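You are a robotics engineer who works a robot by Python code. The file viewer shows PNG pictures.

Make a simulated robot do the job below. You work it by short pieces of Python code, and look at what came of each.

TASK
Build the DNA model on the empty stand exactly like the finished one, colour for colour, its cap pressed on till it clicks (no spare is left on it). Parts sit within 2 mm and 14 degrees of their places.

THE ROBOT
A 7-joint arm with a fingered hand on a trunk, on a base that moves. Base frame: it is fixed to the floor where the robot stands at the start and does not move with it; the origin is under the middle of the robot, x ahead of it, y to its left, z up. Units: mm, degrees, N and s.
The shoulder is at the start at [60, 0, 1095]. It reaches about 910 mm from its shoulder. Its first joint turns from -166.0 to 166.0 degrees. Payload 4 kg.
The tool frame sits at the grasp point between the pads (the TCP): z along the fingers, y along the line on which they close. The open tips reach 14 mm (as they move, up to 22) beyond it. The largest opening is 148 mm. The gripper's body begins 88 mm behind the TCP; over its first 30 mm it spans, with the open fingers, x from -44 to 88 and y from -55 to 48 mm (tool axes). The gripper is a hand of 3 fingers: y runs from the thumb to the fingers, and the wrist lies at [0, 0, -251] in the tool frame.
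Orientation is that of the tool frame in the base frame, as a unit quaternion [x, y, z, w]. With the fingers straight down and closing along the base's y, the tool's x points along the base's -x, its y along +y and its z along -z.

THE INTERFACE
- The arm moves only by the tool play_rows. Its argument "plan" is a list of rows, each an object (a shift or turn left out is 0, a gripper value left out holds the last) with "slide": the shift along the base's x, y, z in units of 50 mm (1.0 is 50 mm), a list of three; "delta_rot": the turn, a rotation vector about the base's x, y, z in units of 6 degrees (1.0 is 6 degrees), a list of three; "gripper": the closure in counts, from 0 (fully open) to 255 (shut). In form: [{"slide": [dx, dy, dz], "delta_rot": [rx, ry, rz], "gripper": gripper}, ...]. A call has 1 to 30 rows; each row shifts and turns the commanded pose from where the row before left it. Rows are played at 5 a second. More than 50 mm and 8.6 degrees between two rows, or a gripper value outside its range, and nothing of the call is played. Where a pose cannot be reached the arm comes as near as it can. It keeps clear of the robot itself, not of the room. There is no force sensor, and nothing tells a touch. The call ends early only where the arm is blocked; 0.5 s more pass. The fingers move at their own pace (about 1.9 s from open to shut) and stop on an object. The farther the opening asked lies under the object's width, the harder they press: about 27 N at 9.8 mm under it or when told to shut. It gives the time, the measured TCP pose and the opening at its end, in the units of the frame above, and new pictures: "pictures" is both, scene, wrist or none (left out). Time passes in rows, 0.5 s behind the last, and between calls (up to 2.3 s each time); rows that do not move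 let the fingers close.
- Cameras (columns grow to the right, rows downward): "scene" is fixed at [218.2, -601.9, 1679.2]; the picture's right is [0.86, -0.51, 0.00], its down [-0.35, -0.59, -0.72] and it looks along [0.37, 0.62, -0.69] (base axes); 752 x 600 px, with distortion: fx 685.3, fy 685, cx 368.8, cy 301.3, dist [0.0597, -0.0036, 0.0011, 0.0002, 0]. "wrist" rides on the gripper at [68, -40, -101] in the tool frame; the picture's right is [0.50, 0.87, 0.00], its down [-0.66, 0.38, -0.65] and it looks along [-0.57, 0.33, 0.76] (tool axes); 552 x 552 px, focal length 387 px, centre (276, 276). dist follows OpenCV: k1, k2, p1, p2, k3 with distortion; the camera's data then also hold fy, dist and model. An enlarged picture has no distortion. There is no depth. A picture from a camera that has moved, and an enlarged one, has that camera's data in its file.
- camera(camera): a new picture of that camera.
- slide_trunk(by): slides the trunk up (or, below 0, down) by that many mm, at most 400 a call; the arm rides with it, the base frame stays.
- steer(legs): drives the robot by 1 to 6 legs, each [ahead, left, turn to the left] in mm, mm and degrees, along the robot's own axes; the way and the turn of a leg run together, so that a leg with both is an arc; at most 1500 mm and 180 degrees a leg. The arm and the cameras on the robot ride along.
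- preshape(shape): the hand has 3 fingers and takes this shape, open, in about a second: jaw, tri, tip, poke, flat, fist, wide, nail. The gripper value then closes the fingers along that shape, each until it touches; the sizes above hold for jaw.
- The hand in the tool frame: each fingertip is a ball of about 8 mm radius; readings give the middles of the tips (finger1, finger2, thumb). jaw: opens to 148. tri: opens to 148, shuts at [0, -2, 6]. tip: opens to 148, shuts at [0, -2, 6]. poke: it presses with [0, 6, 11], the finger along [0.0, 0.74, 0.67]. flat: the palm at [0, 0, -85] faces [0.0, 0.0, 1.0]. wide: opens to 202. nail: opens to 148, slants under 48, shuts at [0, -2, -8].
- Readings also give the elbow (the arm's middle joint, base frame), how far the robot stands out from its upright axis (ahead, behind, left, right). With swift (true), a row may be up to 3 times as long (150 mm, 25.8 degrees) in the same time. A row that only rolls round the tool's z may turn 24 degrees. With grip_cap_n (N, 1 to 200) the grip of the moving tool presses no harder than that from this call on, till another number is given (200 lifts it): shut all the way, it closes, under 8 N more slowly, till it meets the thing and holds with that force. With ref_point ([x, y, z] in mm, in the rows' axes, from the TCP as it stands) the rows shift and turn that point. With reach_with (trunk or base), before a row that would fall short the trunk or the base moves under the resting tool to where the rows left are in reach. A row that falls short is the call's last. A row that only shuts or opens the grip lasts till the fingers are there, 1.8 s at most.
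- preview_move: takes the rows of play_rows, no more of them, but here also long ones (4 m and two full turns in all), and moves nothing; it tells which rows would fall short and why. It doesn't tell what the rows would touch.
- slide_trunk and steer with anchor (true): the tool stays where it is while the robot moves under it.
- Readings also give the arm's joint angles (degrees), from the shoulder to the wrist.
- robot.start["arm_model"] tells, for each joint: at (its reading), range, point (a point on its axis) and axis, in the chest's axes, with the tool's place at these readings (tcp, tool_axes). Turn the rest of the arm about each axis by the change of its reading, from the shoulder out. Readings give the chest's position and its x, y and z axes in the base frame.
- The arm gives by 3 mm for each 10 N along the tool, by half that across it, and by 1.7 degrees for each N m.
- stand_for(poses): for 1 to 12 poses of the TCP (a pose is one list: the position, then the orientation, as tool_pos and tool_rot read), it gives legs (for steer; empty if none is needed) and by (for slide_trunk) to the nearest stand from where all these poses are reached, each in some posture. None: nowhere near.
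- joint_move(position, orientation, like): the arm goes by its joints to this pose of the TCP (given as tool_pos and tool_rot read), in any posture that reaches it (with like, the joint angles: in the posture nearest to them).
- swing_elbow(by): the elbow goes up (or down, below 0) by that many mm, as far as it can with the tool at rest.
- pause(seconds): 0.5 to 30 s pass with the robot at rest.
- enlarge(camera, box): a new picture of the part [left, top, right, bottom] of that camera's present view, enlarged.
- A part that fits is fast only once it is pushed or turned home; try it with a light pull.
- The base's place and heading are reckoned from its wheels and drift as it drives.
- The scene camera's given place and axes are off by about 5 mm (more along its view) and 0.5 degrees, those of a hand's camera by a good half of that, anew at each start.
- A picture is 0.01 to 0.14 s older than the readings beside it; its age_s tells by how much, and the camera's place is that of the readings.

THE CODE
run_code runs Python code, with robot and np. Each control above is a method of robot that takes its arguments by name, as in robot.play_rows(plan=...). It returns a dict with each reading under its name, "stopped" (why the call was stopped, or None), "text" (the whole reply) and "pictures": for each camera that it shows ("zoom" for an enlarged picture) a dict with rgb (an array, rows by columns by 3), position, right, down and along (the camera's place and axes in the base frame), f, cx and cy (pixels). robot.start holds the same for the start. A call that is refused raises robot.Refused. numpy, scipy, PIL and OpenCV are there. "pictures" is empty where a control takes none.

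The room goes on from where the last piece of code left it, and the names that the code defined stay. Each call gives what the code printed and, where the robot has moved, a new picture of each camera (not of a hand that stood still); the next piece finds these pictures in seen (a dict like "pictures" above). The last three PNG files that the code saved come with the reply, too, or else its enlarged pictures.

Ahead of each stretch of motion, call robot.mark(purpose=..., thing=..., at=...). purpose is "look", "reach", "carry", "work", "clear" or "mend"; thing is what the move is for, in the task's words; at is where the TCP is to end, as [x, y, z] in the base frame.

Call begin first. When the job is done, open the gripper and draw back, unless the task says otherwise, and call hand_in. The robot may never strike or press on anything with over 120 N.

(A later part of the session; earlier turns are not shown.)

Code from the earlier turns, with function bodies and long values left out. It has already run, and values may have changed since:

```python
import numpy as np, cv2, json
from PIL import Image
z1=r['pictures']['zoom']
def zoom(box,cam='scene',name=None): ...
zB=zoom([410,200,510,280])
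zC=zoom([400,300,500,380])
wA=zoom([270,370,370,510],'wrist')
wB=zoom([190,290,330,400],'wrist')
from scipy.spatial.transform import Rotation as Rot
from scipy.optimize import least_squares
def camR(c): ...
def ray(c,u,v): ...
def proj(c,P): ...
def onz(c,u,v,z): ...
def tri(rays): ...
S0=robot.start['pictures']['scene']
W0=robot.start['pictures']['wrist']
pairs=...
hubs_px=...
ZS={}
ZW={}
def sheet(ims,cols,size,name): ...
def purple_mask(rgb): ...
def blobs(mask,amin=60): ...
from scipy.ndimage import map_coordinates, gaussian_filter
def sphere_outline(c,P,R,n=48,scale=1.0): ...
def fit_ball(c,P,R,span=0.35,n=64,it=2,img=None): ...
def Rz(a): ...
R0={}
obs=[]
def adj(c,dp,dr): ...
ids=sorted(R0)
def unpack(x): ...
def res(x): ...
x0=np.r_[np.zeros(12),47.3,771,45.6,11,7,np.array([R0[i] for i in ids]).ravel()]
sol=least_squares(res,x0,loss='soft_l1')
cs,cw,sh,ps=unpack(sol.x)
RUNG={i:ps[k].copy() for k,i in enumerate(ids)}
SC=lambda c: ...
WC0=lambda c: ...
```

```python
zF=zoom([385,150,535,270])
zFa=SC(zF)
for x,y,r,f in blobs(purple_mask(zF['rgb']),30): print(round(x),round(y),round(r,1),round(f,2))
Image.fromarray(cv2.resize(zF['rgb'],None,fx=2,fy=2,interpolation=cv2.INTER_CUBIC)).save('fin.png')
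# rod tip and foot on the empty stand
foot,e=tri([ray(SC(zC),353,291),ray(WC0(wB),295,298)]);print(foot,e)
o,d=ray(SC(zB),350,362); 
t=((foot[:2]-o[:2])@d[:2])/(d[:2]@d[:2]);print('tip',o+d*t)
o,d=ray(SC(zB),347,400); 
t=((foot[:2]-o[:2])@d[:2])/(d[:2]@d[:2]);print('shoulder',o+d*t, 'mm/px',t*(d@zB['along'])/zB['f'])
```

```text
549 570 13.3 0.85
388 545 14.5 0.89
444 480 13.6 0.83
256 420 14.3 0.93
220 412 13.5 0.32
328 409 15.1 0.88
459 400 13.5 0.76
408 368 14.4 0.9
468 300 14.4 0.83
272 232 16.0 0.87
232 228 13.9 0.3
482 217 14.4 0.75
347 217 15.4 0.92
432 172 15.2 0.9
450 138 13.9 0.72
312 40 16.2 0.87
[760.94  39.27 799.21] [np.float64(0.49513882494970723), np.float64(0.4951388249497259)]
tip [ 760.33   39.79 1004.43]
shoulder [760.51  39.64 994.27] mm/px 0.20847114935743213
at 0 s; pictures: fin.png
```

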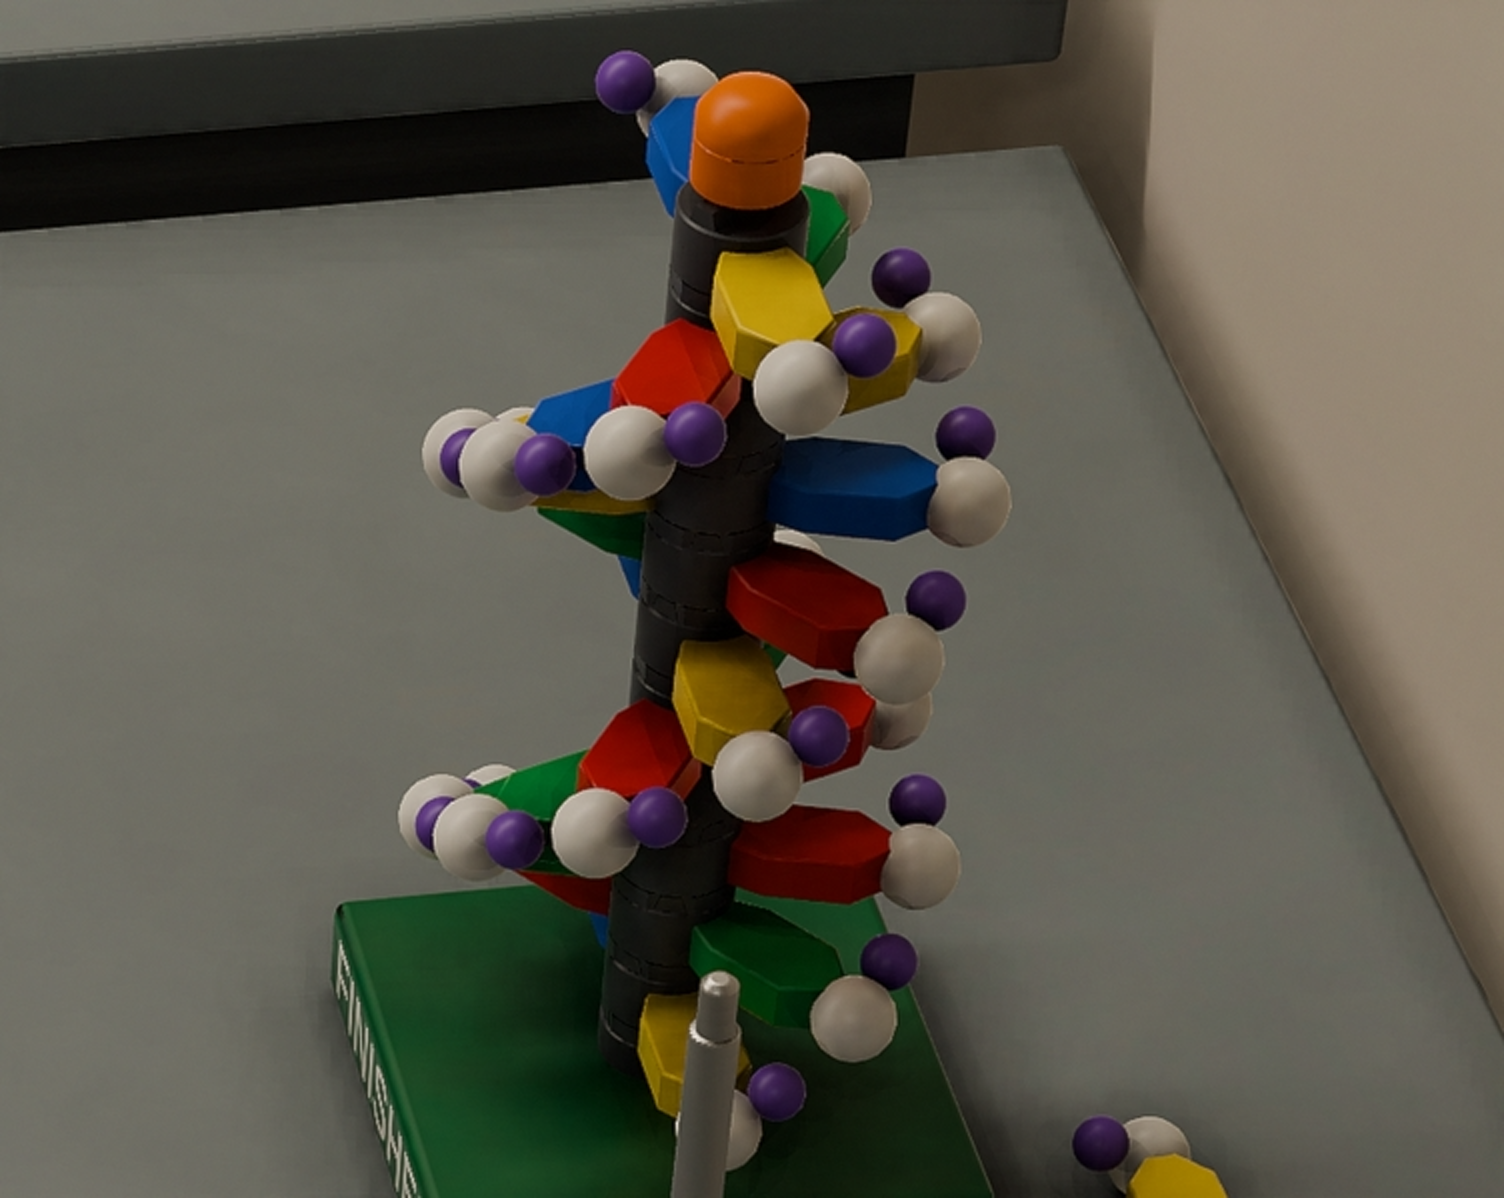

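```python
A={0:(388,545),1:(444,480),2:(459,400),8:(272,232),9:(347,217),10:(432,172)}
B={3:(256,420),4:(328,409),5:(408,368),6:(468,300),7:(482,217),8:(450,138),10:(312,40)}
def hel(x,k,sg,loc):
    return np.array([x[0],x[1],x[2]+k*x[3]])+Rz(x[4]+k*x[5])@np.array([sg*loc[0],sg*loc[1],loc[2]])
PL=(sh[2],sh[3],sh[4]);WL=(sh[0],0,0)
wAa=WC0(wA)
def r2(x):
    o=[]
    for sg,D in ((1,A),(-1,B)):
        for k,uv in D.items(): o+=list(proj(zFa,hel(x,k,sg,PL))[0]-uv)
    o+=list(proj(wAa,hel(x,10,-1,PL))[0]-(290,481))
    o+=list(proj(wAa,hel(x,8,1,PL))[0]-(259,360))
    o+=list(proj(wAa,hel(x,3,-1,PL))[0]-(248,210))
    return np.array(o)
s=least_squares(r2,[907,231,810,18,-110,36],loss='soft_l1');HX=s.x;print(HX,np.abs(r2(HX)).max())
ims=[]
for c,sc in ((zFa,2),(wAa,2)):
    im=cv2.resize(c['rgb'],None,fx=sc,fy=sc,interpolation=cv2.INTER_CUBIC).copy()
    for k in range(11):
        for sg,n in ((1,'A'),(-1,'B')):
            u,v=proj(c,hel(HX,k,sg,(26,0,4)))[0]*sc
            cv2.putText(im,f'{n}{k}',(int(u)-14,int(v)+6),cv2.FONT_HERSHEY_SIMPLEX,0.6,(255,255,255) if sg>0 else (0,255,255),2)
    ims.append(im)
Image.fromarray(ims[0]).save('fin.png');Image.fromarray(ims[1]).save('fin2.png')
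zt=791
for nm,c,pts in (('dna',SC(zC),[(168,516),(636,464),(520,133),(79,180)]),('fin',SC(z1),[(250,541),(469,509),(211,383)])):
    P=[onz(c,*p,zt) for p in pts];print(nm,np.array(P),np.degrees(np.arctan2(*(P[1]-P[0])[1::-1])),np.degrees(np.arctan2(*(P[-1]-P[0])[1::-1])))
a=onz(SC(zC),317,284,802);b=onz(SC(zC),387,275,802);print('keys',a,b,np.degrees(np.arctan2(*(b-a)[1::-1])))
```

```text
[ 906.38  229.87  811.03   17.25 -112.71   35.98] 1.223741710612785
dna [[689.34  10.51 791.  ]
 [789.94 -31.99 791.  ]
 [832.15  67.84 791.  ]
 [731.08 110.17 791.  ]] -22.902832548665238 67.27092033448878
fin [[826.27 190.77 791.  ]
 [931.55 154.52 791.  ]
 [878.57 302.06 791.  ]] -18.998513040349287 64.83176984986332
keys [753.61  44.04 802.  ] [769.34  37.91 802.  ] -21.274564116785175
at 0 s; pictures: fin.png, fin2.png
```

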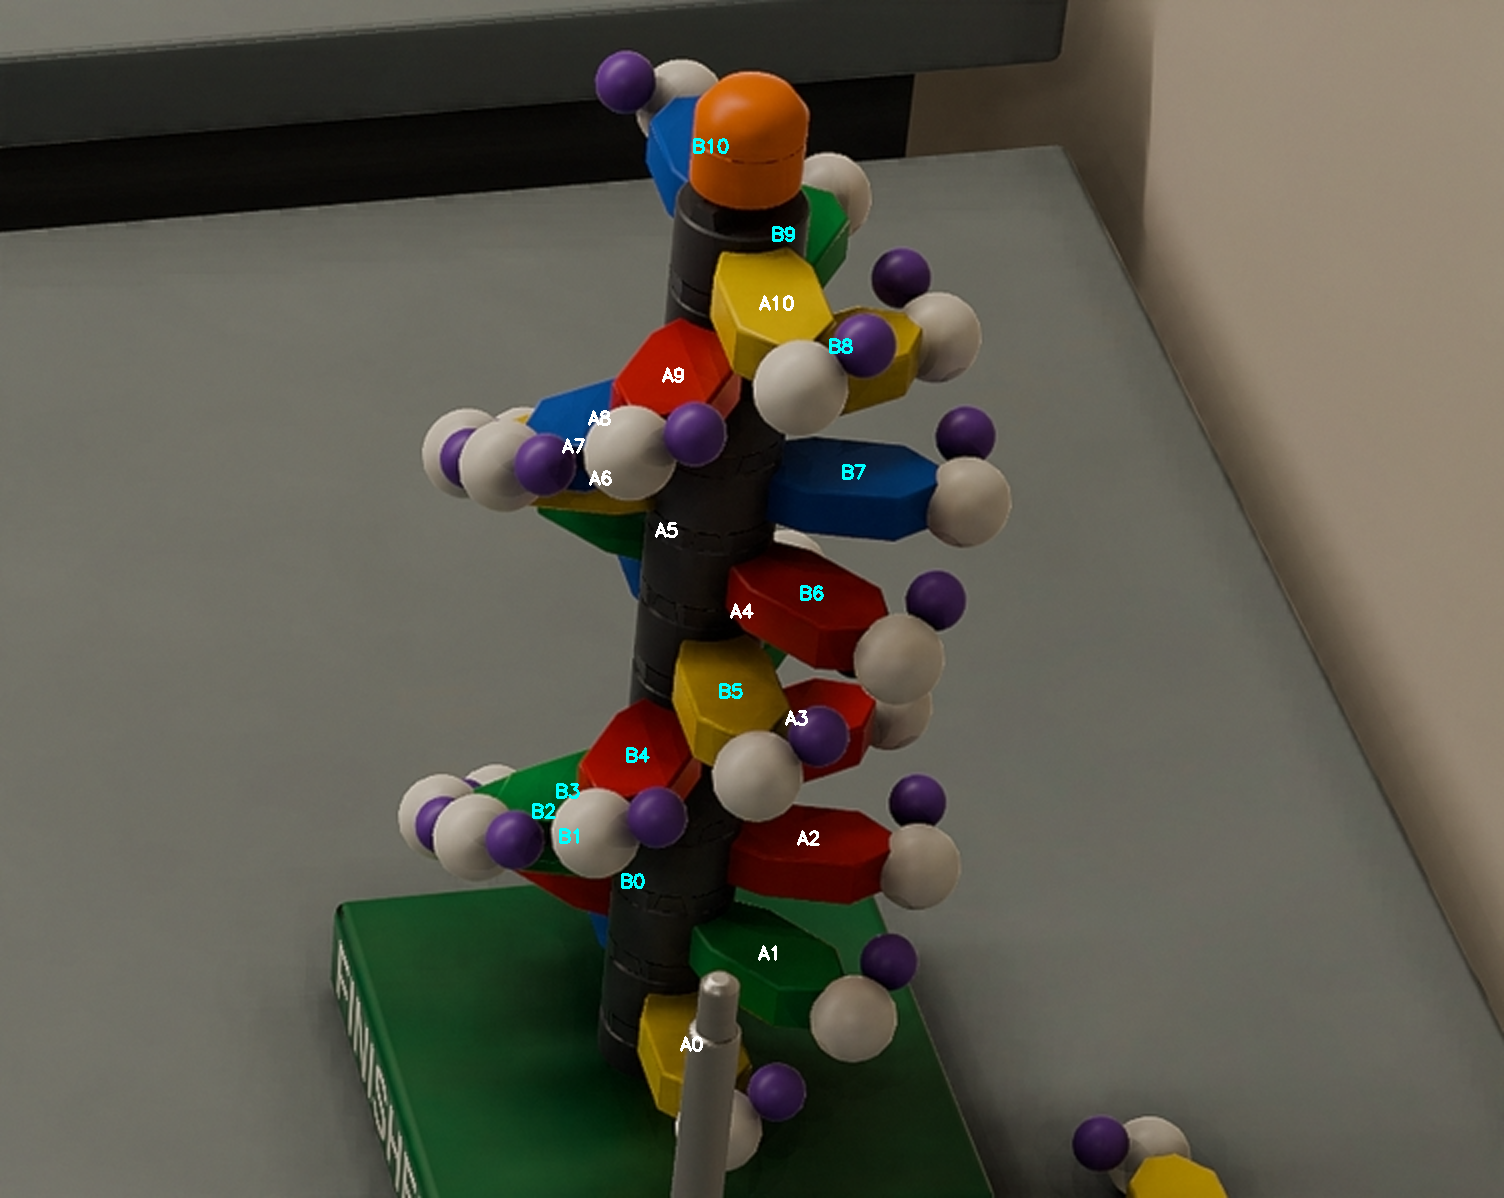

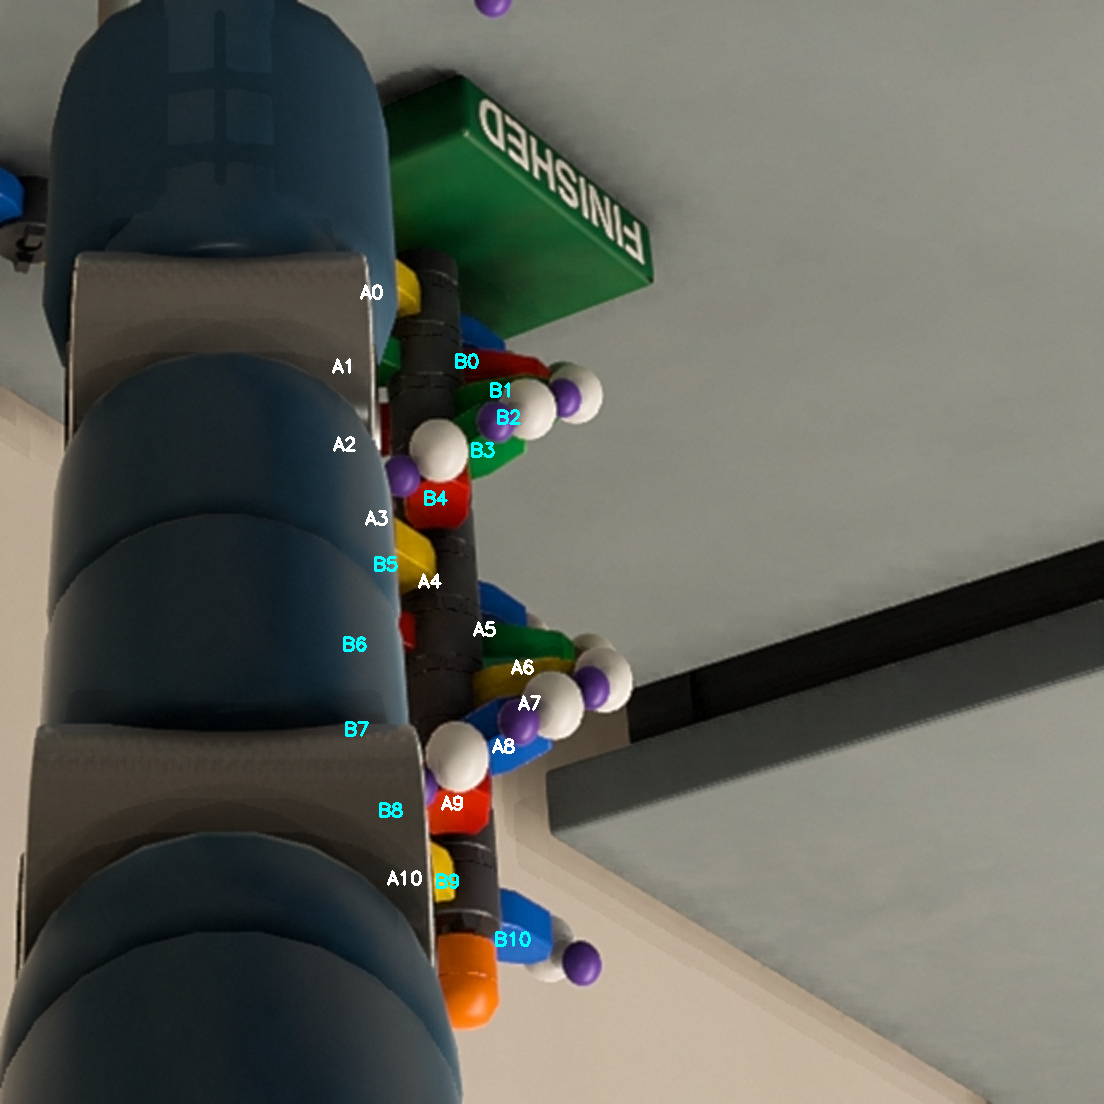

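```python
def Rtool(yaw):
    # fingers straight down, tool x along base heading yaw
    x=np.array([np.cos(np.radians(yaw)),np.sin(np.radians(yaw)),0]);z=np.array([0,0,-1.]);return np.c_[x,np.cross(z,x),z]
def Q(yaw): return [float(v) for v in Rot.from_matrix(Rtool(yaw)).as_quat()]
print(Q(180))
poses=[[float(RUNG[i][0]),float(RUNG[i][1]),787]+Q(180) for i in (1,3,4,12,13,11)]+[[760,40,1060]+Q(180),[834,-80,787]+Q(180)]
r=robot.stand_for(poses=poses);print(r['text'])
r=robot.stand_for(poses=[[760,40,1060]+Q(180),[834,-80,787]+Q(180)]);print(r['text'])
b1=zoom([0,340,300,600]);b2=zoom([290,0,552,260],'wrist');b3=zoom([380,200,552,400],'wrist')
```

```text
[6.123233995736766e-17, 1.0, 0.0, 0.0]
legs: None
by: None
legs: [[300.0, 150.0, 0.0]]
by: 0.0
at 0 s; pictures: scene, wrist, 043_zoom.png, 044_zoom.png, 045_zoom.png
```

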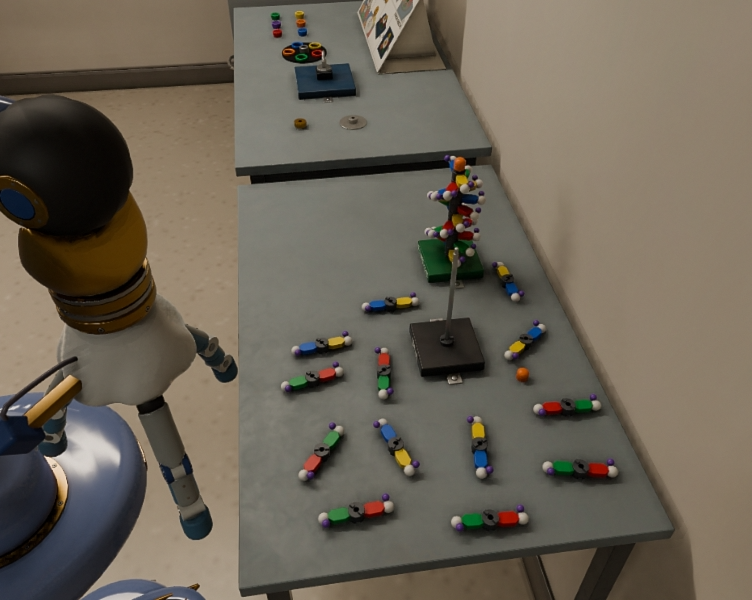

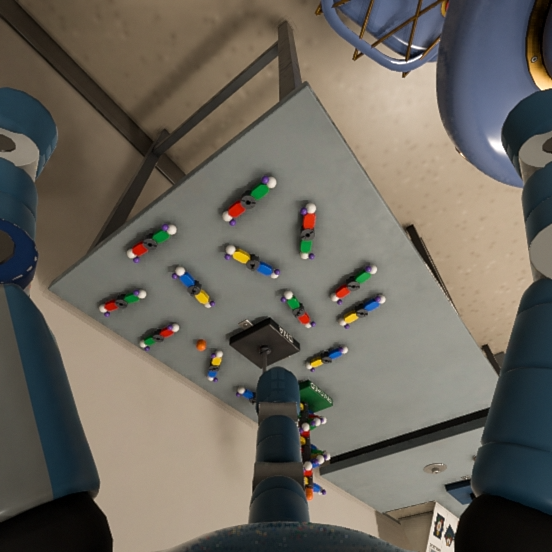

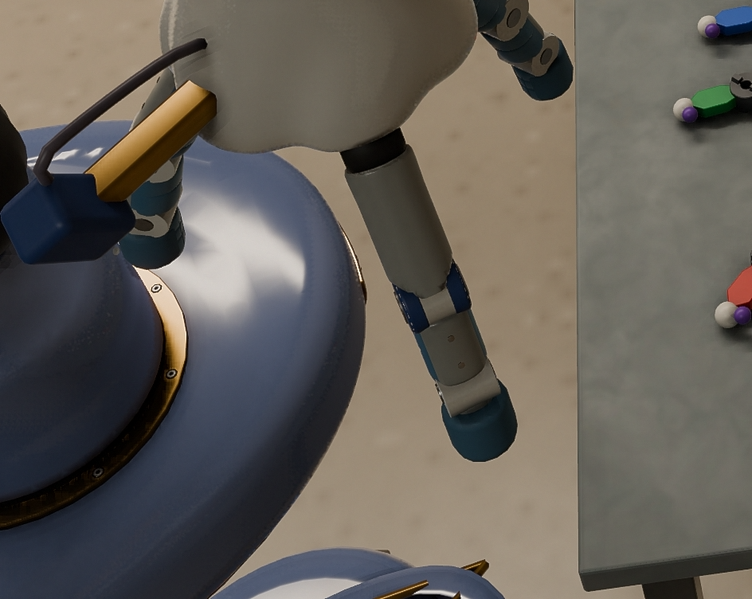

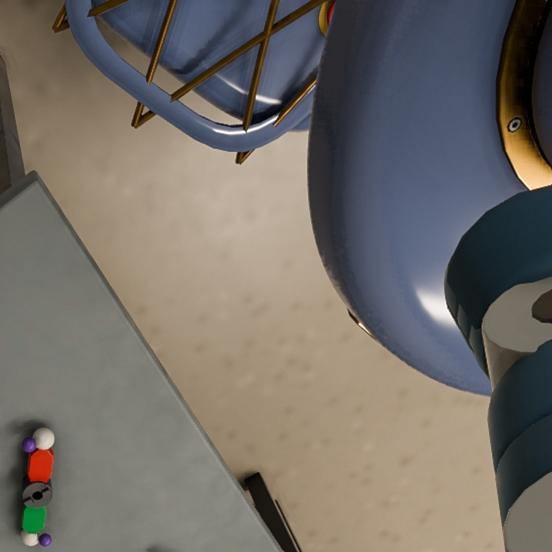

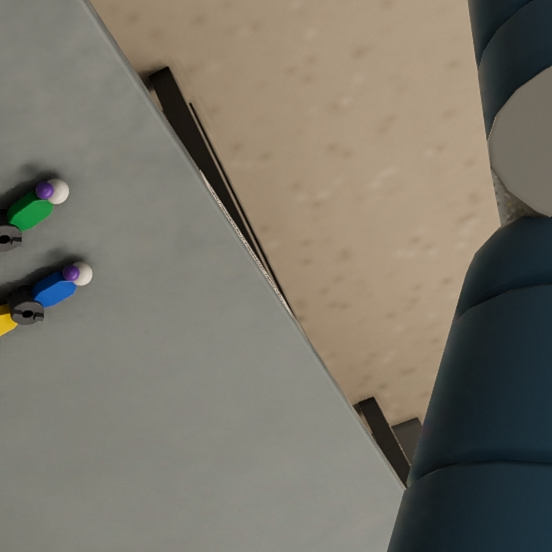

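```python
b1a,b2a,b3a=SC(b1),WC0(b2),WC0(b3)
for s_ in [(156,288),(171,373),(98,471)]:
    print('screw',s_,*tri([ray(b1a,*s_),ray(b2a,514,125)]))
print('badge',*tri([ray(b1a,364,297),ray(b2a,349,311)]))
print('badge2',*tri([ray(b1a,343,230),ray(b2a,372,337)]))
for s_ in [(487,562),(427,583),(388,552)]:
  for w_ in [(240,163),(135,127),(55,31)]:
    print('spoke',s_,w_,*tri([ray(b1a,*s_),ray(b2a,*w_)]))
W0a=WC0(W0);S0a=SC(S0)
print('leg FR foot',onz(W0a,285,22,0),'leg BR',onz(W0a,163,133,0),'leg FL foot',onz(b3a,158,70,0),'next',onz(b3a,365,400,0))
TC=[onz(S0a,*uv,771.5) for uv in [(239,188),(240,588),(673,531),(497,165)]];print(np.array(TC))
for z in (300,400,500,600):
    print(z,[np.round(onz(b1a,*p,z)[:2]) for p in [(365,310),(320,450),(220,595),(290,170)]],[np.round(onz(b2a,*p,z)[:2]) for p in [(309,180),(330,270),(420,368),(485,393)]])
```

```text
screw (156, 288) [ 160.6  -199.36 1198.44] [np.float64(2.907721518641179), np.float64(2.907721518641151)]
screw (171, 373) [126.37 -30.62 926.58] [np.float64(0.09033630108839735), np.float64(0.0903363010883845)]
screw (98, 471) [ 114.89  -97.66 1000.32] [np.float64(27.768273006316473), np.float64(27.76827300631649)]
badge [228.6   12.54 859.41] [np.float64(0.3209520431672191), np.float64(0.32095204316726694)]
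badge2 [225.46 -24.71 961.09] [np.float64(8.039292074976087), np.float64(8.039292074976137)]
spoke (487, 562) (240, 163) [242.41 150.99 221.57] [np.float64(0.8482731253775732), np.float64(0.8482731253775692)]
spoke (487, 562) (135, 127) [ 229.9  -122.9   750.06] [np.float64(5.117812159558793), np.float64(5.117812159558752)]
spoke (487, 562) (55, 31) [ 214.19 -218.4   933.25] [np.float64(17.79970264506977), np.float64(17.799702645069747)]
spoke (427, 583) (240, 163) [209.6   40.61 476.06] [np.float64(18.878264631981953), np.float64(18.87826463198216)]
spoke (427, 583) (135, 127) [ 209.83 -147.57  821.83] [np.float64(9.20226147950031), np.float64(9.202261479500352)]
spoke (427, 583) (55, 31) [ 199.8  -222.69  954.52] [np.float64(4.780695591043923), np.float64(4.780695591043853)]
spoke (388, 552) (240, 163) [197.87 -38.82 685.92] [np.float64(16.59490338704389), np.float64(16.59490338704385)]
spoke (388, 552) (135, 127) [ 200.79 -172.54  916.76] [np.float64(9.324882784125634), np.float64(9.324882784125677)]
spoke (388, 552) (55, 31) [ 193.65 -231.24 1012.96] [np.float64(2.3786812658469256), np.float64(2.378681265846885)]
leg FR foot [ 316.35 -160.26    0.  ] leg BR [ 800.1  -357.05    0.  ] leg FL foot [662.03 634.47   0.  ] next [1035.6  1514.14    0.  ]
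[[ 646.81  700.02  771.5 ]
 [ 279.07 -165.09  771.5 ]
 [ 832.44 -401.66  771.5 ]
 [1218.18  466.76  771.5 ]]
300 [array([230., 415.]), array([148., 291.]), array([ 33., 203.]), array([216., 625.])] [array([210., 202.]), array([273., 301.]), array([307., 505.]), array([288., 614.])]
400 [array([230., 341.]), array([153., 226.]), array([ 47., 145.]), array([216., 536.])] [array([206., 155.]), array([263., 245.]), array([294., 429.]), array([276., 526.])]
500 [array([229., 268.]), array([158., 162.]), array([60., 86.]), array([216., 447.])] [array([203., 109.]), array([253., 188.]), array([281., 352.]), array([265., 439.])]
600 [array([228., 194.]), array([163.,  97.]), array([74., 28.]), array([217., 358.])] [array([199.,  62.]), array([243., 132.]), array([267., 276.]), array([254., 352.])]
at 0 s; pictures: none, as the robot has not moved
```

```python
for z in (840,860):
    print(z,[np.round(onz(b1a,*p,z)[:2]) for p in [(365,310),(350,380),(320,450),(270,535),(220,595),(340,225),(290,170),(240,148),(60,122)]],[np.round(onz(b2a,*p,z)[:2]) for p in [(335,5),(315,100),(309,180),(330,270),(420,368),(485,393)]])
TO=TC[1][:2];TV=(TC[0]-TC[1])[:2];TV/=np.linalg.norm(TV);TU=np.array([TV[1],-TV[0]]);print(TU,np.degrees(np.arctan2(TU[1],TU[0])))
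uv_=lambda p:np.array([(np.array(p[:2])-TO)@TU,(np.array(p[:2])-TO)@TV])
def colour(c,P):
    u,v=np.round(proj(c,P)[0]).astype(int);px=np.median(c['rgb'][v-3:v+4,u-3:u+4].reshape(-1,3),0).astype(np.uint8)
    h=cv2.cvtColor(px[None,None],cv2.COLOR_RGB2HSV)[0,0,0]
    return 'R' if h<10 or h>170 else 'Y' if h<35 else 'G' if h<88 else 'B'
COL={}
for i,(x,y,yaw) in RUNG.items():
    COL[i]=[colour(SC(ZS[i]),np.array([x,y,785])+Rz(yaw)@np.array([sg*26,0,0])) for sg in (1,-1)]
    print(i,COL[i],round(yaw),uv_((x,y)))
SEQ='YGRRGBGYBRY';YAW0=-112.8
wrap=lambda a:(a+180)%360-180
for k,cn in enumerate(SEQ):
    print(k,cn,round(wrap(YAW0+36*k)),{i:round(wrap(YAW0+36*k-(RUNG[i][2]+180*COL[i].index(cn)))) for i in RUNG if cn in COL[i]})
# plate outline of rung 13
c=SC(ZS[13]);x,y,yaw=RUNG[13]
for p in [(410,537),(577,527),(640,548),(357,595),(368,648),(440,690),(612,678),(907,504),(1063,493),(1142,541),(1153,596),(1102,648),(940,660)]:
    print(np.round(Rz(-yaw)@(onz(c,p[0]/2,p[1]/2,785.3)-[x,y,0]),1),end=' ')
print()
for p in [(440,740),(603,725),(928,706),(1093,695)]:
    print([np.round(Rz(-yaw)@(onz(c,p[0]/2,p[1]/2,z)-[x,y,0]),1) for z in (774.3,775.3,776.3)])
```

```text
840 [array([226.,  18.]), array([204., -24.]), array([176., -58.]), array([138., -93.]), array([ 106., -111.]), array([232.,  86.]), array([217., 145.]), array([194., 180.]), array([ 97., 265.])] [array([126., -97.]), array([160., -76.]), array([190., -50.]), array([219.,  -4.]), array([235.,  92.]), array([226., 143.])]
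860 [array([226.,   3.]), array([204., -38.]), array([177., -71.]), array([ 140., -105.]), array([ 109., -123.]), array([232.,  70.]), array([217., 128.]), array([195., 162.]), array([100., 244.])] [array([ 128., -104.]), array([161., -84.]), array([189., -60.]), array([217., -15.]), array([233.,  77.]), array([224., 126.])]
[ 0.92 -0.39] -23.02971110976132
1 ['B', 'Y'] 158 [283.45 497.48]
2 ['B', 'Y'] -110 [519.7  529.16]
3 ['Y', 'B'] -167 [505.77 368.89]
4 ['B', 'Y'] 164 [145.38 409.85]
5 ['G', 'R'] -191 [122.56 335.53]
6 ['G', 'R'] -123 [244.36 332.04]
7 ['R', 'G'] 154 [528.   218.67]
8 ['R', 'G'] -153 [125.51 187.5 ]
9 ['Y', 'B'] -96 [239.64 182.3 ]
10 ['B', 'Y'] -124 [367.69 164.45]
11 ['G', 'R'] 145 [506.33 105.09]
12 ['G', 'R'] 160 [165.29  80.1 ]
13 ['G', 'R'] 153 [350.73  42.65]
0 Y -113 {1: -91, 2: 177, 3: 54, 4: -96, 9: -17, 10: -169}
1 G -77 {5: 114, 6: 46, 7: -51, 8: -104, 11: 138, 12: 123, 13: 130}
2 R -41 {5: -30, 6: -98, 7: 165, 8: 112, 11: -6, 12: -21, 13: -14}
3 R -5 {5: 6, 6: -62, 7: -159, 8: 148, 11: 30, 12: 15, 13: 22}
4 G 31 {5: -138, 6: 154, 7: 57, 8: 4, 11: -114, 12: -129, 13: -122}
5 B 67 {1: -91, 2: 177, 3: 54, 4: -96, 9: -17, 10: -169}
6 G 103 {5: -66, 6: -134, 7: 129, 8: 76, 11: -42, 12: -57, 13: -50}
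7 Y 139 {1: 161, 2: 69, 3: -54, 4: 156, 9: -125, 10: 83}
8 B 175 {1: 17, 2: -75, 3: 162, 4: 12, 9: 91, 10: -61}
9 R -149 {5: -138, 6: 154, 7: 57, 8: 4, 11: -114, 12: -129, 13: -122}
10 Y -113 {1: -91, 2: 177, 3: 54, 4: -96, 9: -17, 10: -169}
[ 34.3  -8.8 785.3] [ 16.8  -8.7 785.3] [ 10.7  -5.8 785.3] [ 40.9  -2.7 785.3] [ 40.7   3.3 785.3] [ 34.1   8.4 785.3] [ 16.3   8.4 785.3] [-17.9  -8.8 785.3] [-34.4  -8.8 785.3] [-41.3  -2.8 785.3] [-41.    3.4 785.3] [-34.5   8.7 785.3] [-17.6   8.9 785.3] 
[array([ 33. ,   8.1, 774.3]), array([ 33.2,   8.7, 775.3]), array([ 33.4,   9.2, 776.3])]
[array([ 16. ,   7.7, 774.3]), array([ 16.2,   8.2, 775.3]), array([ 16.4,   8.8, 776.3])]
[array([-18. ,   8.1, 774.3]), array([-17.7,   8.6, 775.3]), array([-17.5,   9.1, 776.3])]
[array([-35.3,   8.1, 774.3]), array([-35. ,   8.6, 775.3]), array([-34.8,   9.1, 776.3])]
at 0 s; pictures: none, as the robot has not moved
```

```python
import pickle
LOG=[]
def show(r,keys=('t','tool_pos','tool_rot','grip_width','fingertips','joint angles','elbow','trunk travel left (down, up)','robot x, y, heading','stands out','stopped')):
    for k in keys: print(k,':',r.get(k))
goal=TO+TU*(-272)+TV*285;th=-23.0
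d=goal-np.array([-2.3,-2.0]);h=np.radians(th/2)
leg=(Rz(-th/2+0.2)[:2,:2]@d)/(np.sin(h)/h);print(goal,leg)
end=np.r_[goal,0]+Rz(th)@np.array([241.5,-235.5,1217.9])
robot.mark(purpose='reach',thing='first rung (yellow-blue)',at=[float(v) for v in end])
r=robot.steer(legs=[[float(leg[0]),float(leg[1]),th+0.2]]);show(r);print(r['text'])
```

```text
[140.24 203.61] [ 98.54 231.8 ]
t : 2.0
tool_pos : [272.3, -104.4, 1218.3]
tool_rot : [0.192, 0.981, -0.001, 0.0]
grip_width : 148.0
fingertips : [[71.1, 41.0, 5.6], [-70.9, 40.6, 6.1], [-0.2, -81.5, 5.4]]
joint angles : [26.1, -11.7, -21.3, 100.7, -4.2, 90.2, -137.0]
elbow : [158.5, 199.2, 1430.7]
trunk travel left (down, up) : [-530.0, 60.0]
robot x, y, heading : [137.2, 200.2, -22.2]
stands out : [324.0, 341.0, 329.0, 325.0]
stopped : None
t: 2.0
tool_pos: [272.3, -104.4, 1218.3]
tool_rot: [0.192, 0.981, -0.001, 0.0]
grip_width: 148.0
shape: jaw
fingertips: [[71.1, 41.0, 5.6], [-70.9, 40.6, 6.1], [-0.2, -81.5, 5.4]]
joint angles: [26.1, -11.7, -21.3, 100.7, -4.2, 90.2, -137.0]
elbow: [158.5, 199.2, 1430.7]
trunk travel left (down, up): [-530.0, 60.0]
robot x, y, heading: [137.2, 200.2, -22.2]
stands out: [324.0, 341.0, 329.0, 325.0]
chest position: [136.6, 204.0, 1093.9]
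chest axes: [[0.9259, -0.3777, -0.0001], [0.3777, 0.9259, -0.0003], [0.0002, 0.0002, 1.0]]
at 2 s; pictures: scene, wrist
```

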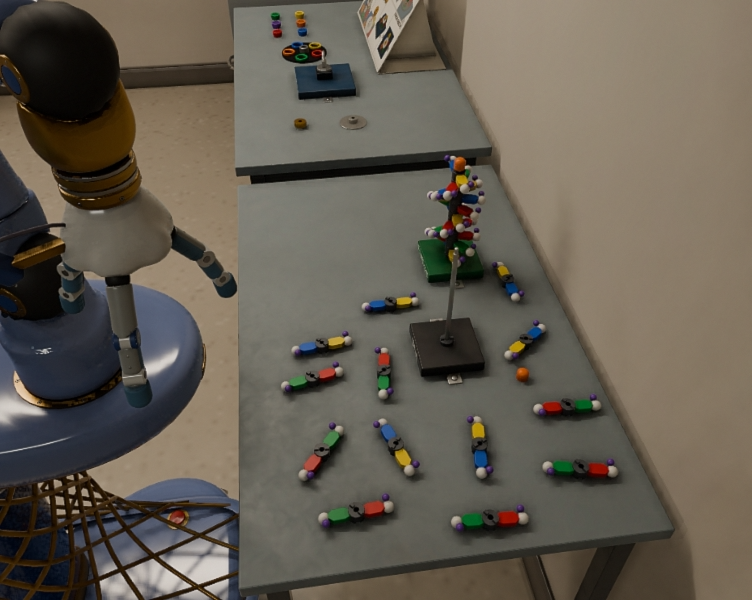

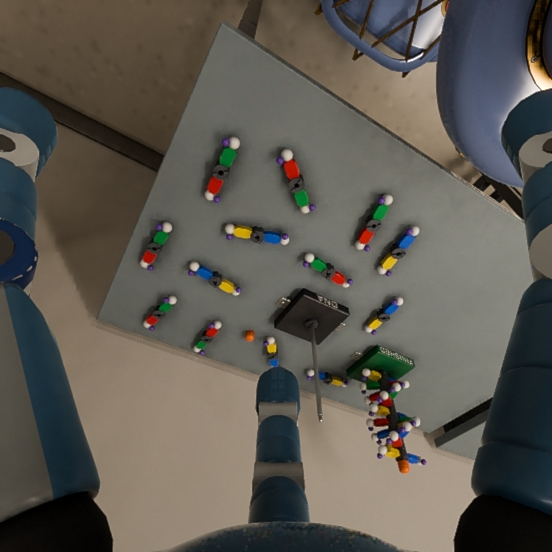

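```python
last=r
W1=seen['wrist'];S1=seen['scene']
def toolR(r): return Rot.from_quat(r['tool_rot']).as_matrix()
for rr,c in ((robot.start,W0),(r,W1)):
    R=toolR(rr);print(R.T@(c['position']-np.array(rr['tool_pos'])),np.round((R.T@camR(c).T).T,4).tolist())
def zoom_at(base,P,half,cam):
    u,v=proj(base,P)[0];H,Wd=base['rgb'].shape[:2];hw=half*Wd/H
    u=min(max(u,hw),Wd-hw);v=min(max(v,half),H-half)
    return zoom([int(round(u-hw)),int(round(v-half)),int(round(u+hw)),int(round(v+half))],cam)
ZW1={i:zoom_at(W1,(*RUNG[i][:2],780),46,'wrist') for i in RUNG}
zr1=zoom_at(W1,(760,40,1000),46,'wrist');zr1b=zoom_at(W1,(760,40,800),46,'wrist');zf1=zoom_at(W1,(906,230,900),70,'wrist')
ims=[]
for i in RUNG:
    im=ZW1[i]['rgb'].copy()
    for sg in (1,-1):
        for loc in (WL,PL):
            u,v=proj(ZW1[i],np.array([*RUNG[i][:2],780.3])+Rz(RUNG[i][2])@np.array([sg*loc[0],sg*loc[1],loc[2]]))[0];cv2.circle(im,(int(u),int(v)),4,(255,0,0),-1)
    ims.append(im)
sheet(ims+[zr1['rgb'],zr1b['rgb'],zf1['rgb']],4,(360,360),'w_sheet.png')
Image.fromarray(cv2.resize(zf1['rgb'],None,fx=2,fy=2,interpolation=cv2.INTER_CUBIC)).save('fin2.png')
Image.fromarray(zoom([0,280,300,600])['rgb']).save('body.png')
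```

```text
[  69.6  -37.9 -101. ] [[0.5004, 0.8658, 0.0007], [-0.6548, 0.379, -0.654], [-0.5664, 0.3268, 0.7565]]
[ 68.42 -38.64 -99.95] [[0.4996, 0.8663, -0.0011], [-0.6552, 0.3772, -0.6547], [-0.5668, 0.3277, 0.7559]]
at 2 s; pictures: w_sheet.png, fin2.png, body.png
```

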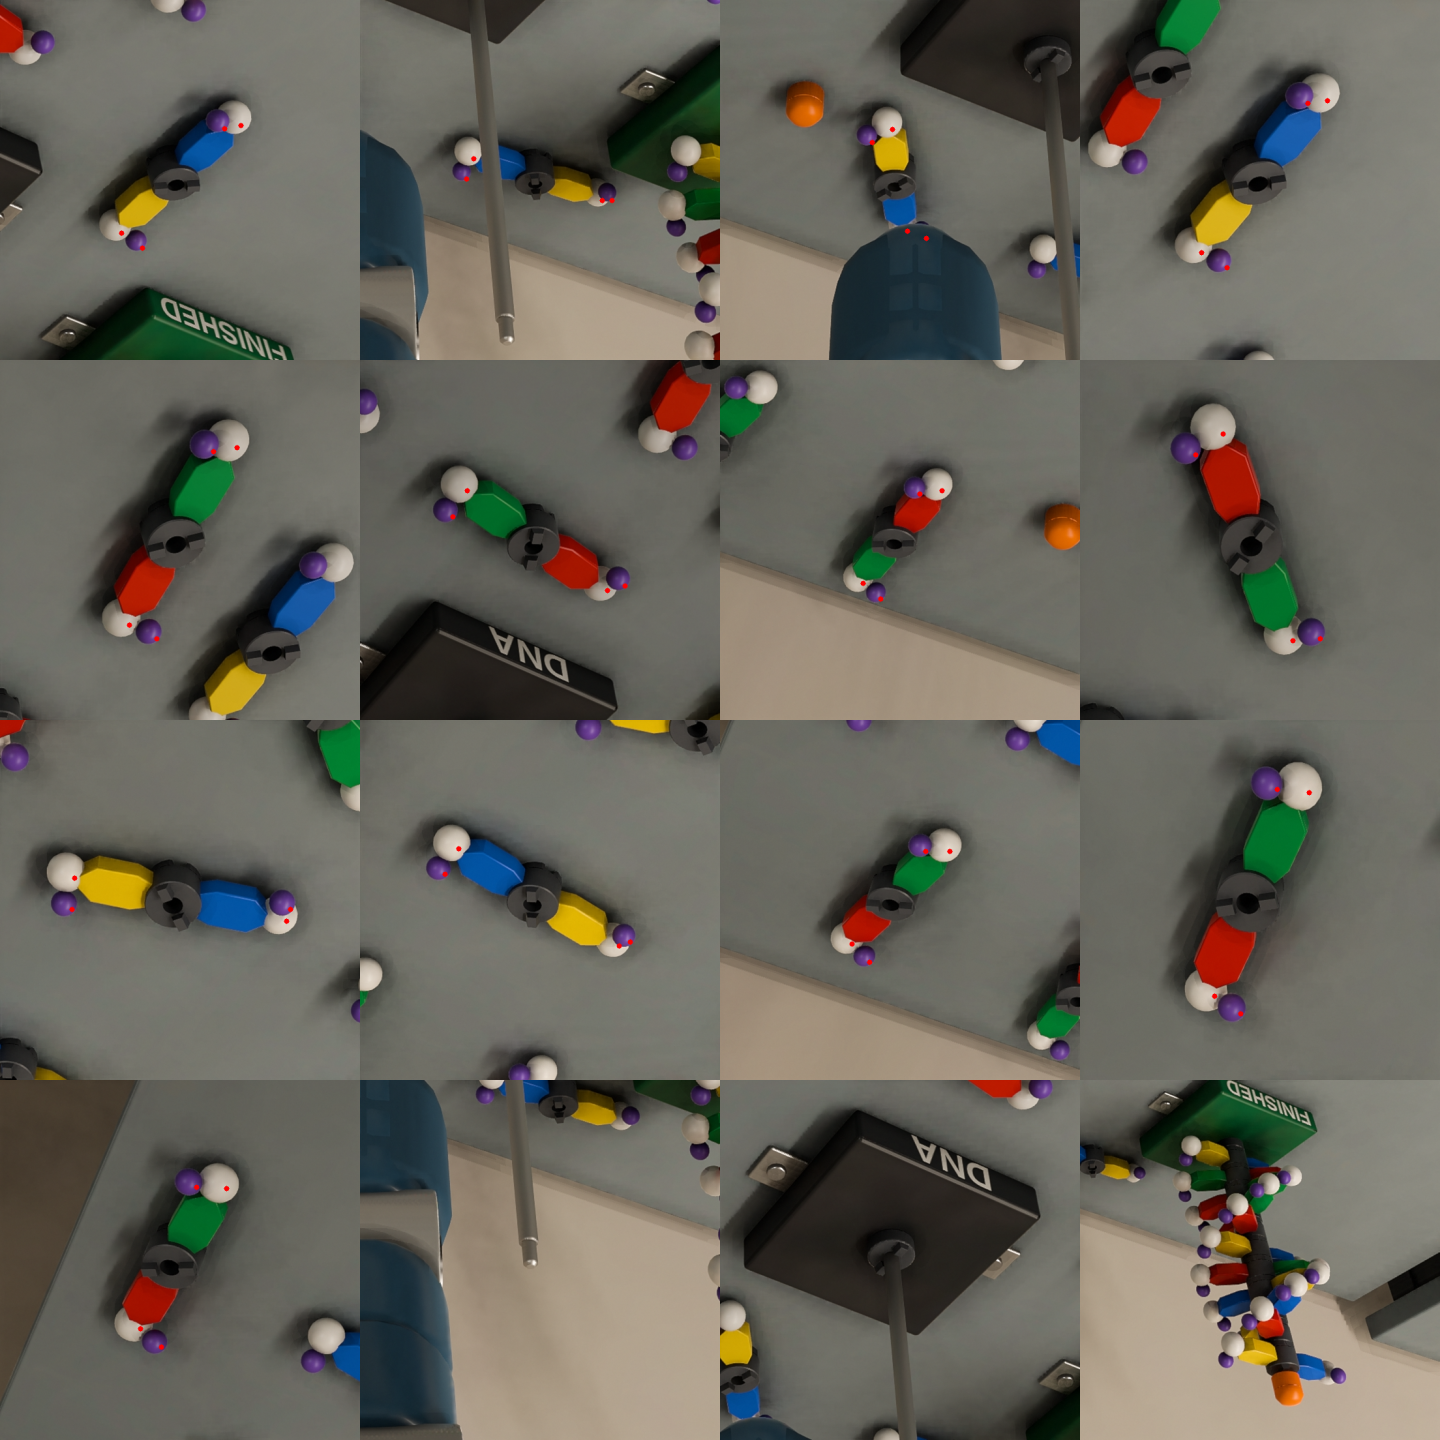

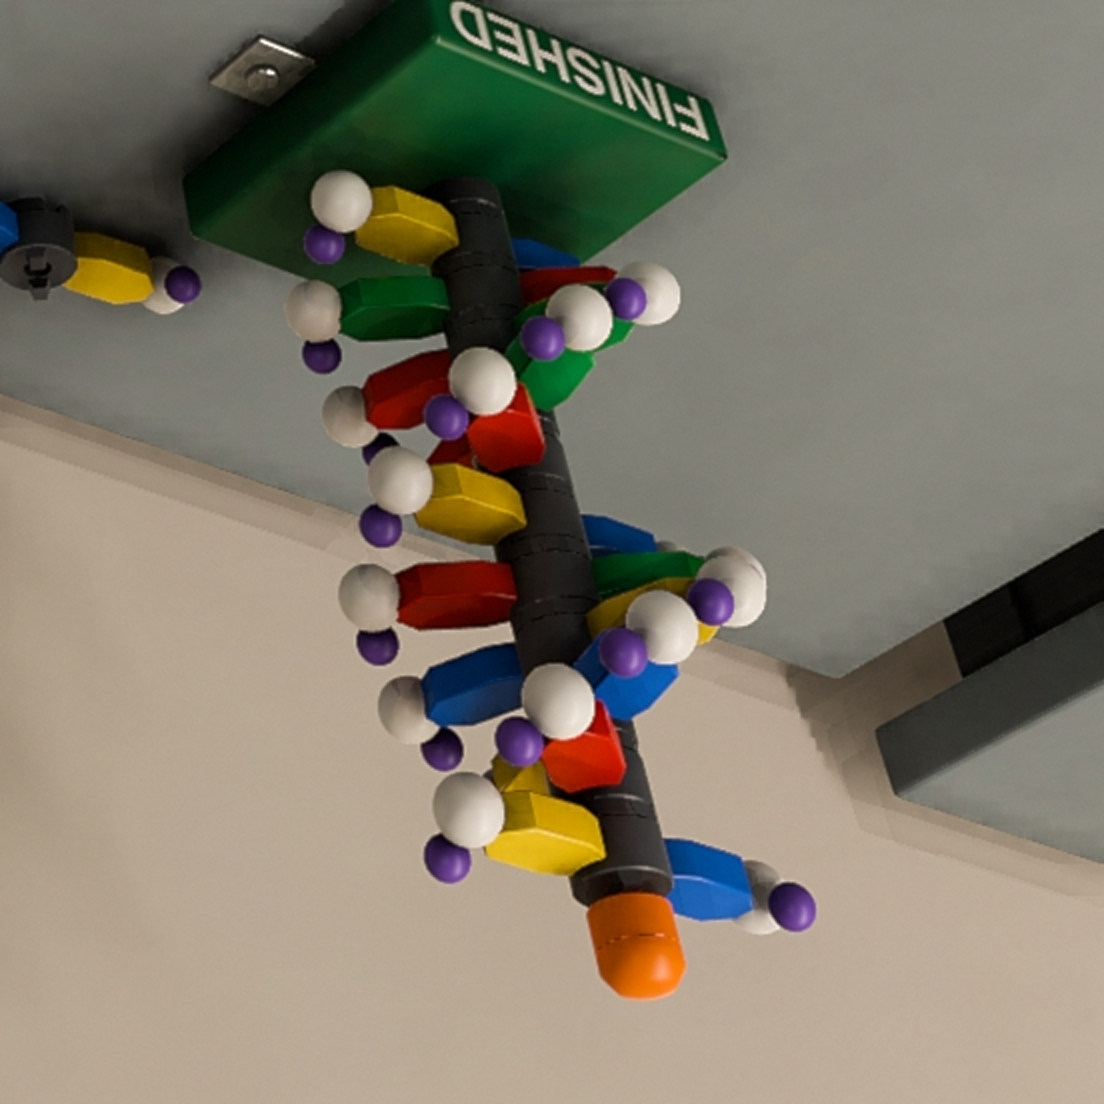

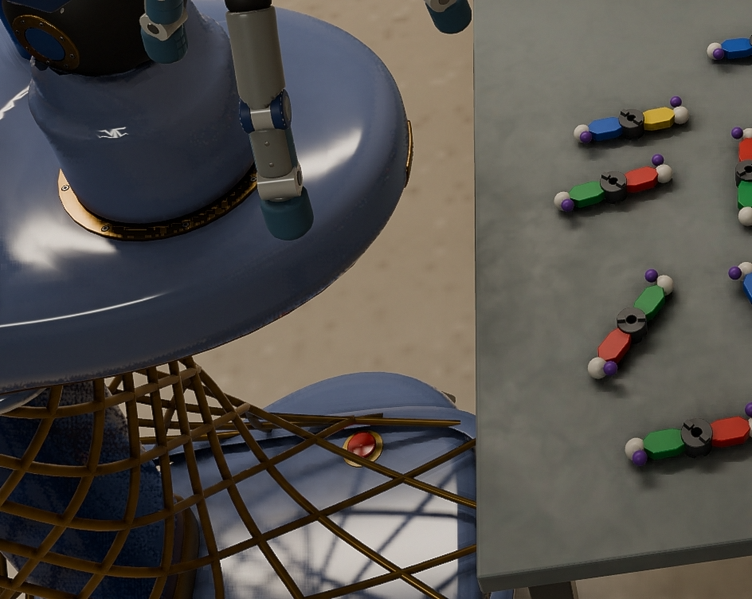

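```python
from scipy.interpolate import PchipInterpolator
def yaw_of(R): return np.degrees(np.arctan2(R[1,0],R[0,0]))
CMD=dict(p=np.array(last['tool_pos'],float),yaw=yaw_of(toolR(last)),g=0)
def g_of_r(r_): return float(np.clip(255*(1-2*(r_-8)/148),0,255))
def plan_path(wps,vmax=42,acc=14,wmax=8.3,g=None,start=None,g_from=0.0,vend=None):
    """wps: [(xyz,yaw)...] -> rows along a rounded path with a smooth start and stop"""
    st=start or CMD
    P=np.array([np.r_[st['p'],st['yaw']]]+[np.r_[p,y] for p,y in wps],float)
    seg=np.maximum(np.linalg.norm(np.diff(P[:,:3],axis=0),axis=1),np.abs(np.diff(P[:,3]))*vmax/wmax)
    keep=np.r_[True,seg>1e-6];P=P[keep];seg=seg[seg>1e-6]
    if len(P)<2: return [],st
    s=np.r_[0,np.cumsum(seg)];f=PchipInterpolator(s,P)
    D=f(np.linspace(0,s[-1],2000))
    ds=np.maximum(np.linalg.norm(np.diff(D[:,:3],axis=0),axis=1),np.abs(np.diff(D[:,3]))*vmax/wmax);S=np.r_[0,np.cumsum(ds)]
    n=1
    while True:
        k=np.arange(n);v=np.minimum(np.minimum(acc*(k+1),(vend or acc)*(n-k)),vmax)
        if v.sum()>=S[-1]-1e-6: break
        n+=1
    c=np.r_[0,np.cumsum(v)]*S[-1]/v.sum()
    X=np.stack([np.interp(c,S,D[:,j]) for j in range(4)],1);d=np.diff(X,axis=0)
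    rows=[]
    for k in range(n):
        row={'slide':[float(a) for a in d[k,:3]/50],'delta_rot':[0.,0.,float(d[k,3]/6)]}
        if g is not None and k>=g_from*n: row['gripper']=int(round(g))
        rows.append(row)
    return rows,dict(p=X[-1,:3],yaw=X[-1,3],g=st['g'] if g is None else g)
def play(rows,end,pictures='wrist',check=True,**kw):
    global last,CMD
    if check and len(rows)<=30:
        pv=robot.preview_move(plan=rows)
        t=pv['text']
        if 'short' in t.lower() and 'no row' not in t.lower() and 'none' not in t.lower(): print('PREVIEW',t)
    for k in range(0,len(rows),30):
        r=robot.play_rows(plan=rows[k:k+30],pictures=pictures if k+30>=len(rows) else 'none',**kw)
        last=r
        if r['stopped']: print('STOPPED',r['text']);raise RuntimeError('stopped')
    CMD=end
    R=toolR(r);print('t',r['t'],'cmd',CMD['p'],round(CMD['yaw'],1),'read-cmd',np.array(r['tool_pos'])-CMD['p'],'yaw',round(wrap(yaw_of(R)-CMD['yaw']),2),'tilt',np.degrees(R[:2,2]),'w',r['grip_width'],'j',r['joint angles'],'trunk',r['trunk travel left (down, up)'])
    return r
def ty(yaw): return Rtool(yaw)[:,1]
Y0=4.5
x,y,yaw=RUNG[9];psi=yaw+180
tgt=np.array([x,y,900])+ty(psi)*Y0
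rows,end=plan_path([(tgt+[-40,0,70],psi+8),(tgt,psi)],g=g_of_r(34))
print(len(rows),robot.preview_move(plan=rows))
```

```text
13 {'stopped': None, 'text': 'every row is in reach\nfingertips at the last pose, as now bent (base frame): [[623.0, -25.0, 894.0], [608.0, -167.0, 894.0], [493.0, -83.0, 894.0]]', 'every row is in reach': '', 'fingertips at the last pose, as now bent (base frame)': [[623.0, -25.0, 894.0], [608.0, -167.0, 894.0], [493.0, -83.0, 894.0]], 'pictures': {}}
at 2 s; pictures: scene, wrist
```

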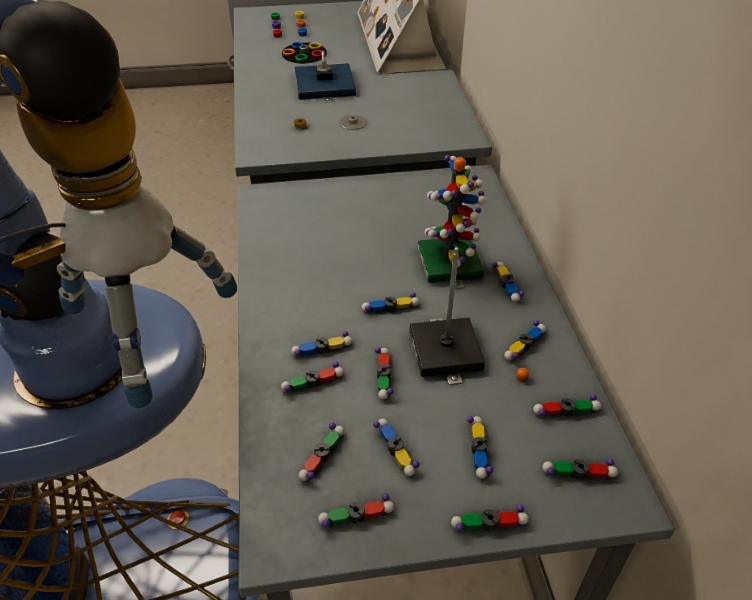

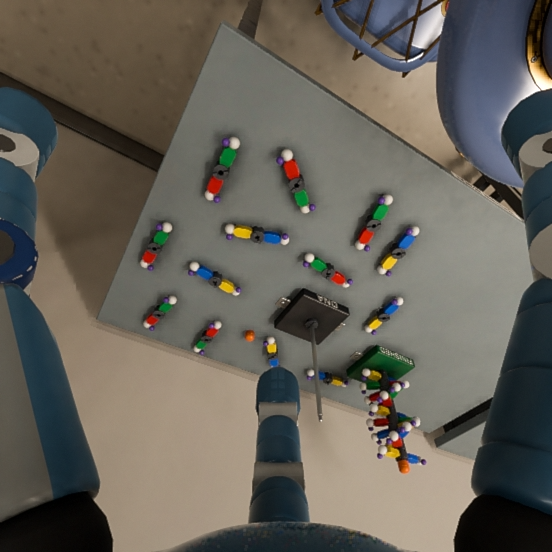

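```python
def play(rows,end,pictures='wrist',**kw):
    global last,CMD
    if len(rows)<=30:
        t=robot.preview_move(plan=rows)['text']
        if not t.startswith('every row is in reach'): print('PREVIEW',t);raise RuntimeError('not in reach')
    for k in range(0,len(rows),30):
        r=robot.play_rows(plan=rows[k:k+30],pictures=pictures if k+30>=len(rows) else 'none',**kw)
        last=r
        if r['stopped']: print('STOPPED',r['text']);raise RuntimeError('stopped')
    CMD=end
    R=toolR(r);print('t',r['t'],'cmd',CMD['p'],round(CMD['yaw'],1),'read-cmd',np.array(r['tool_pos'])-CMD['p'],'yaw',round(wrap(yaw_of(R)-CMD['yaw']),2),'tilt',np.degrees(R[:2,2]),'w',r['grip_width'],'j',r['joint angles'],'trunk',r['trunk travel left (down, up)'])
    return r
READ1=last
hs1=[zoom_at(S1,np.array(last['tool_pos'])+toolR(last)@np.array(t),45,'scene') for t in last['fingertips']]
robot.mark(purpose='reach',thing='rung 1 (yellow-blue)',at=[float(x),float(y),787.0])
r=play(rows,end);print(r['fingertips'])
W2=r['pictures']['wrist'];READ2=r
R=toolR(r);print(R.T@(W2['position']-np.array(r['tool_pos'])),np.round((R.T@camR(W2).T).T,4).tolist())
hs2=zoom_at(S1,np.array(r['tool_pos'])-[0,0,-20],60,'scene')
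```

```text
t 5.0 cmd [575.4  -91.55 900.  ] 83.9 read-cmd [-0.5  -0.25 -1.2 ] yaw 0.14 tilt [-0.23  0.26] w 52.3 j [9.0, 33.9, -5.9, 101.4, 4.7, 45.2, -33.4] trunk [-530.0, 60.0]
[[28.8, 17.3, 6.6], [-28.7, 16.8, 6.0], [0.5, -33.5, 6.1]]
[  68.51  -41.29 -101.14] [[0.5013, 0.8653, -0.0003], [-0.6549, 0.379, -0.6538], [-0.5656, 0.3281, 0.7567]]
at 5 s; pictures: scene, wrist, 069_zoom.png, 070_zoom.png, 073_zoom.png
```

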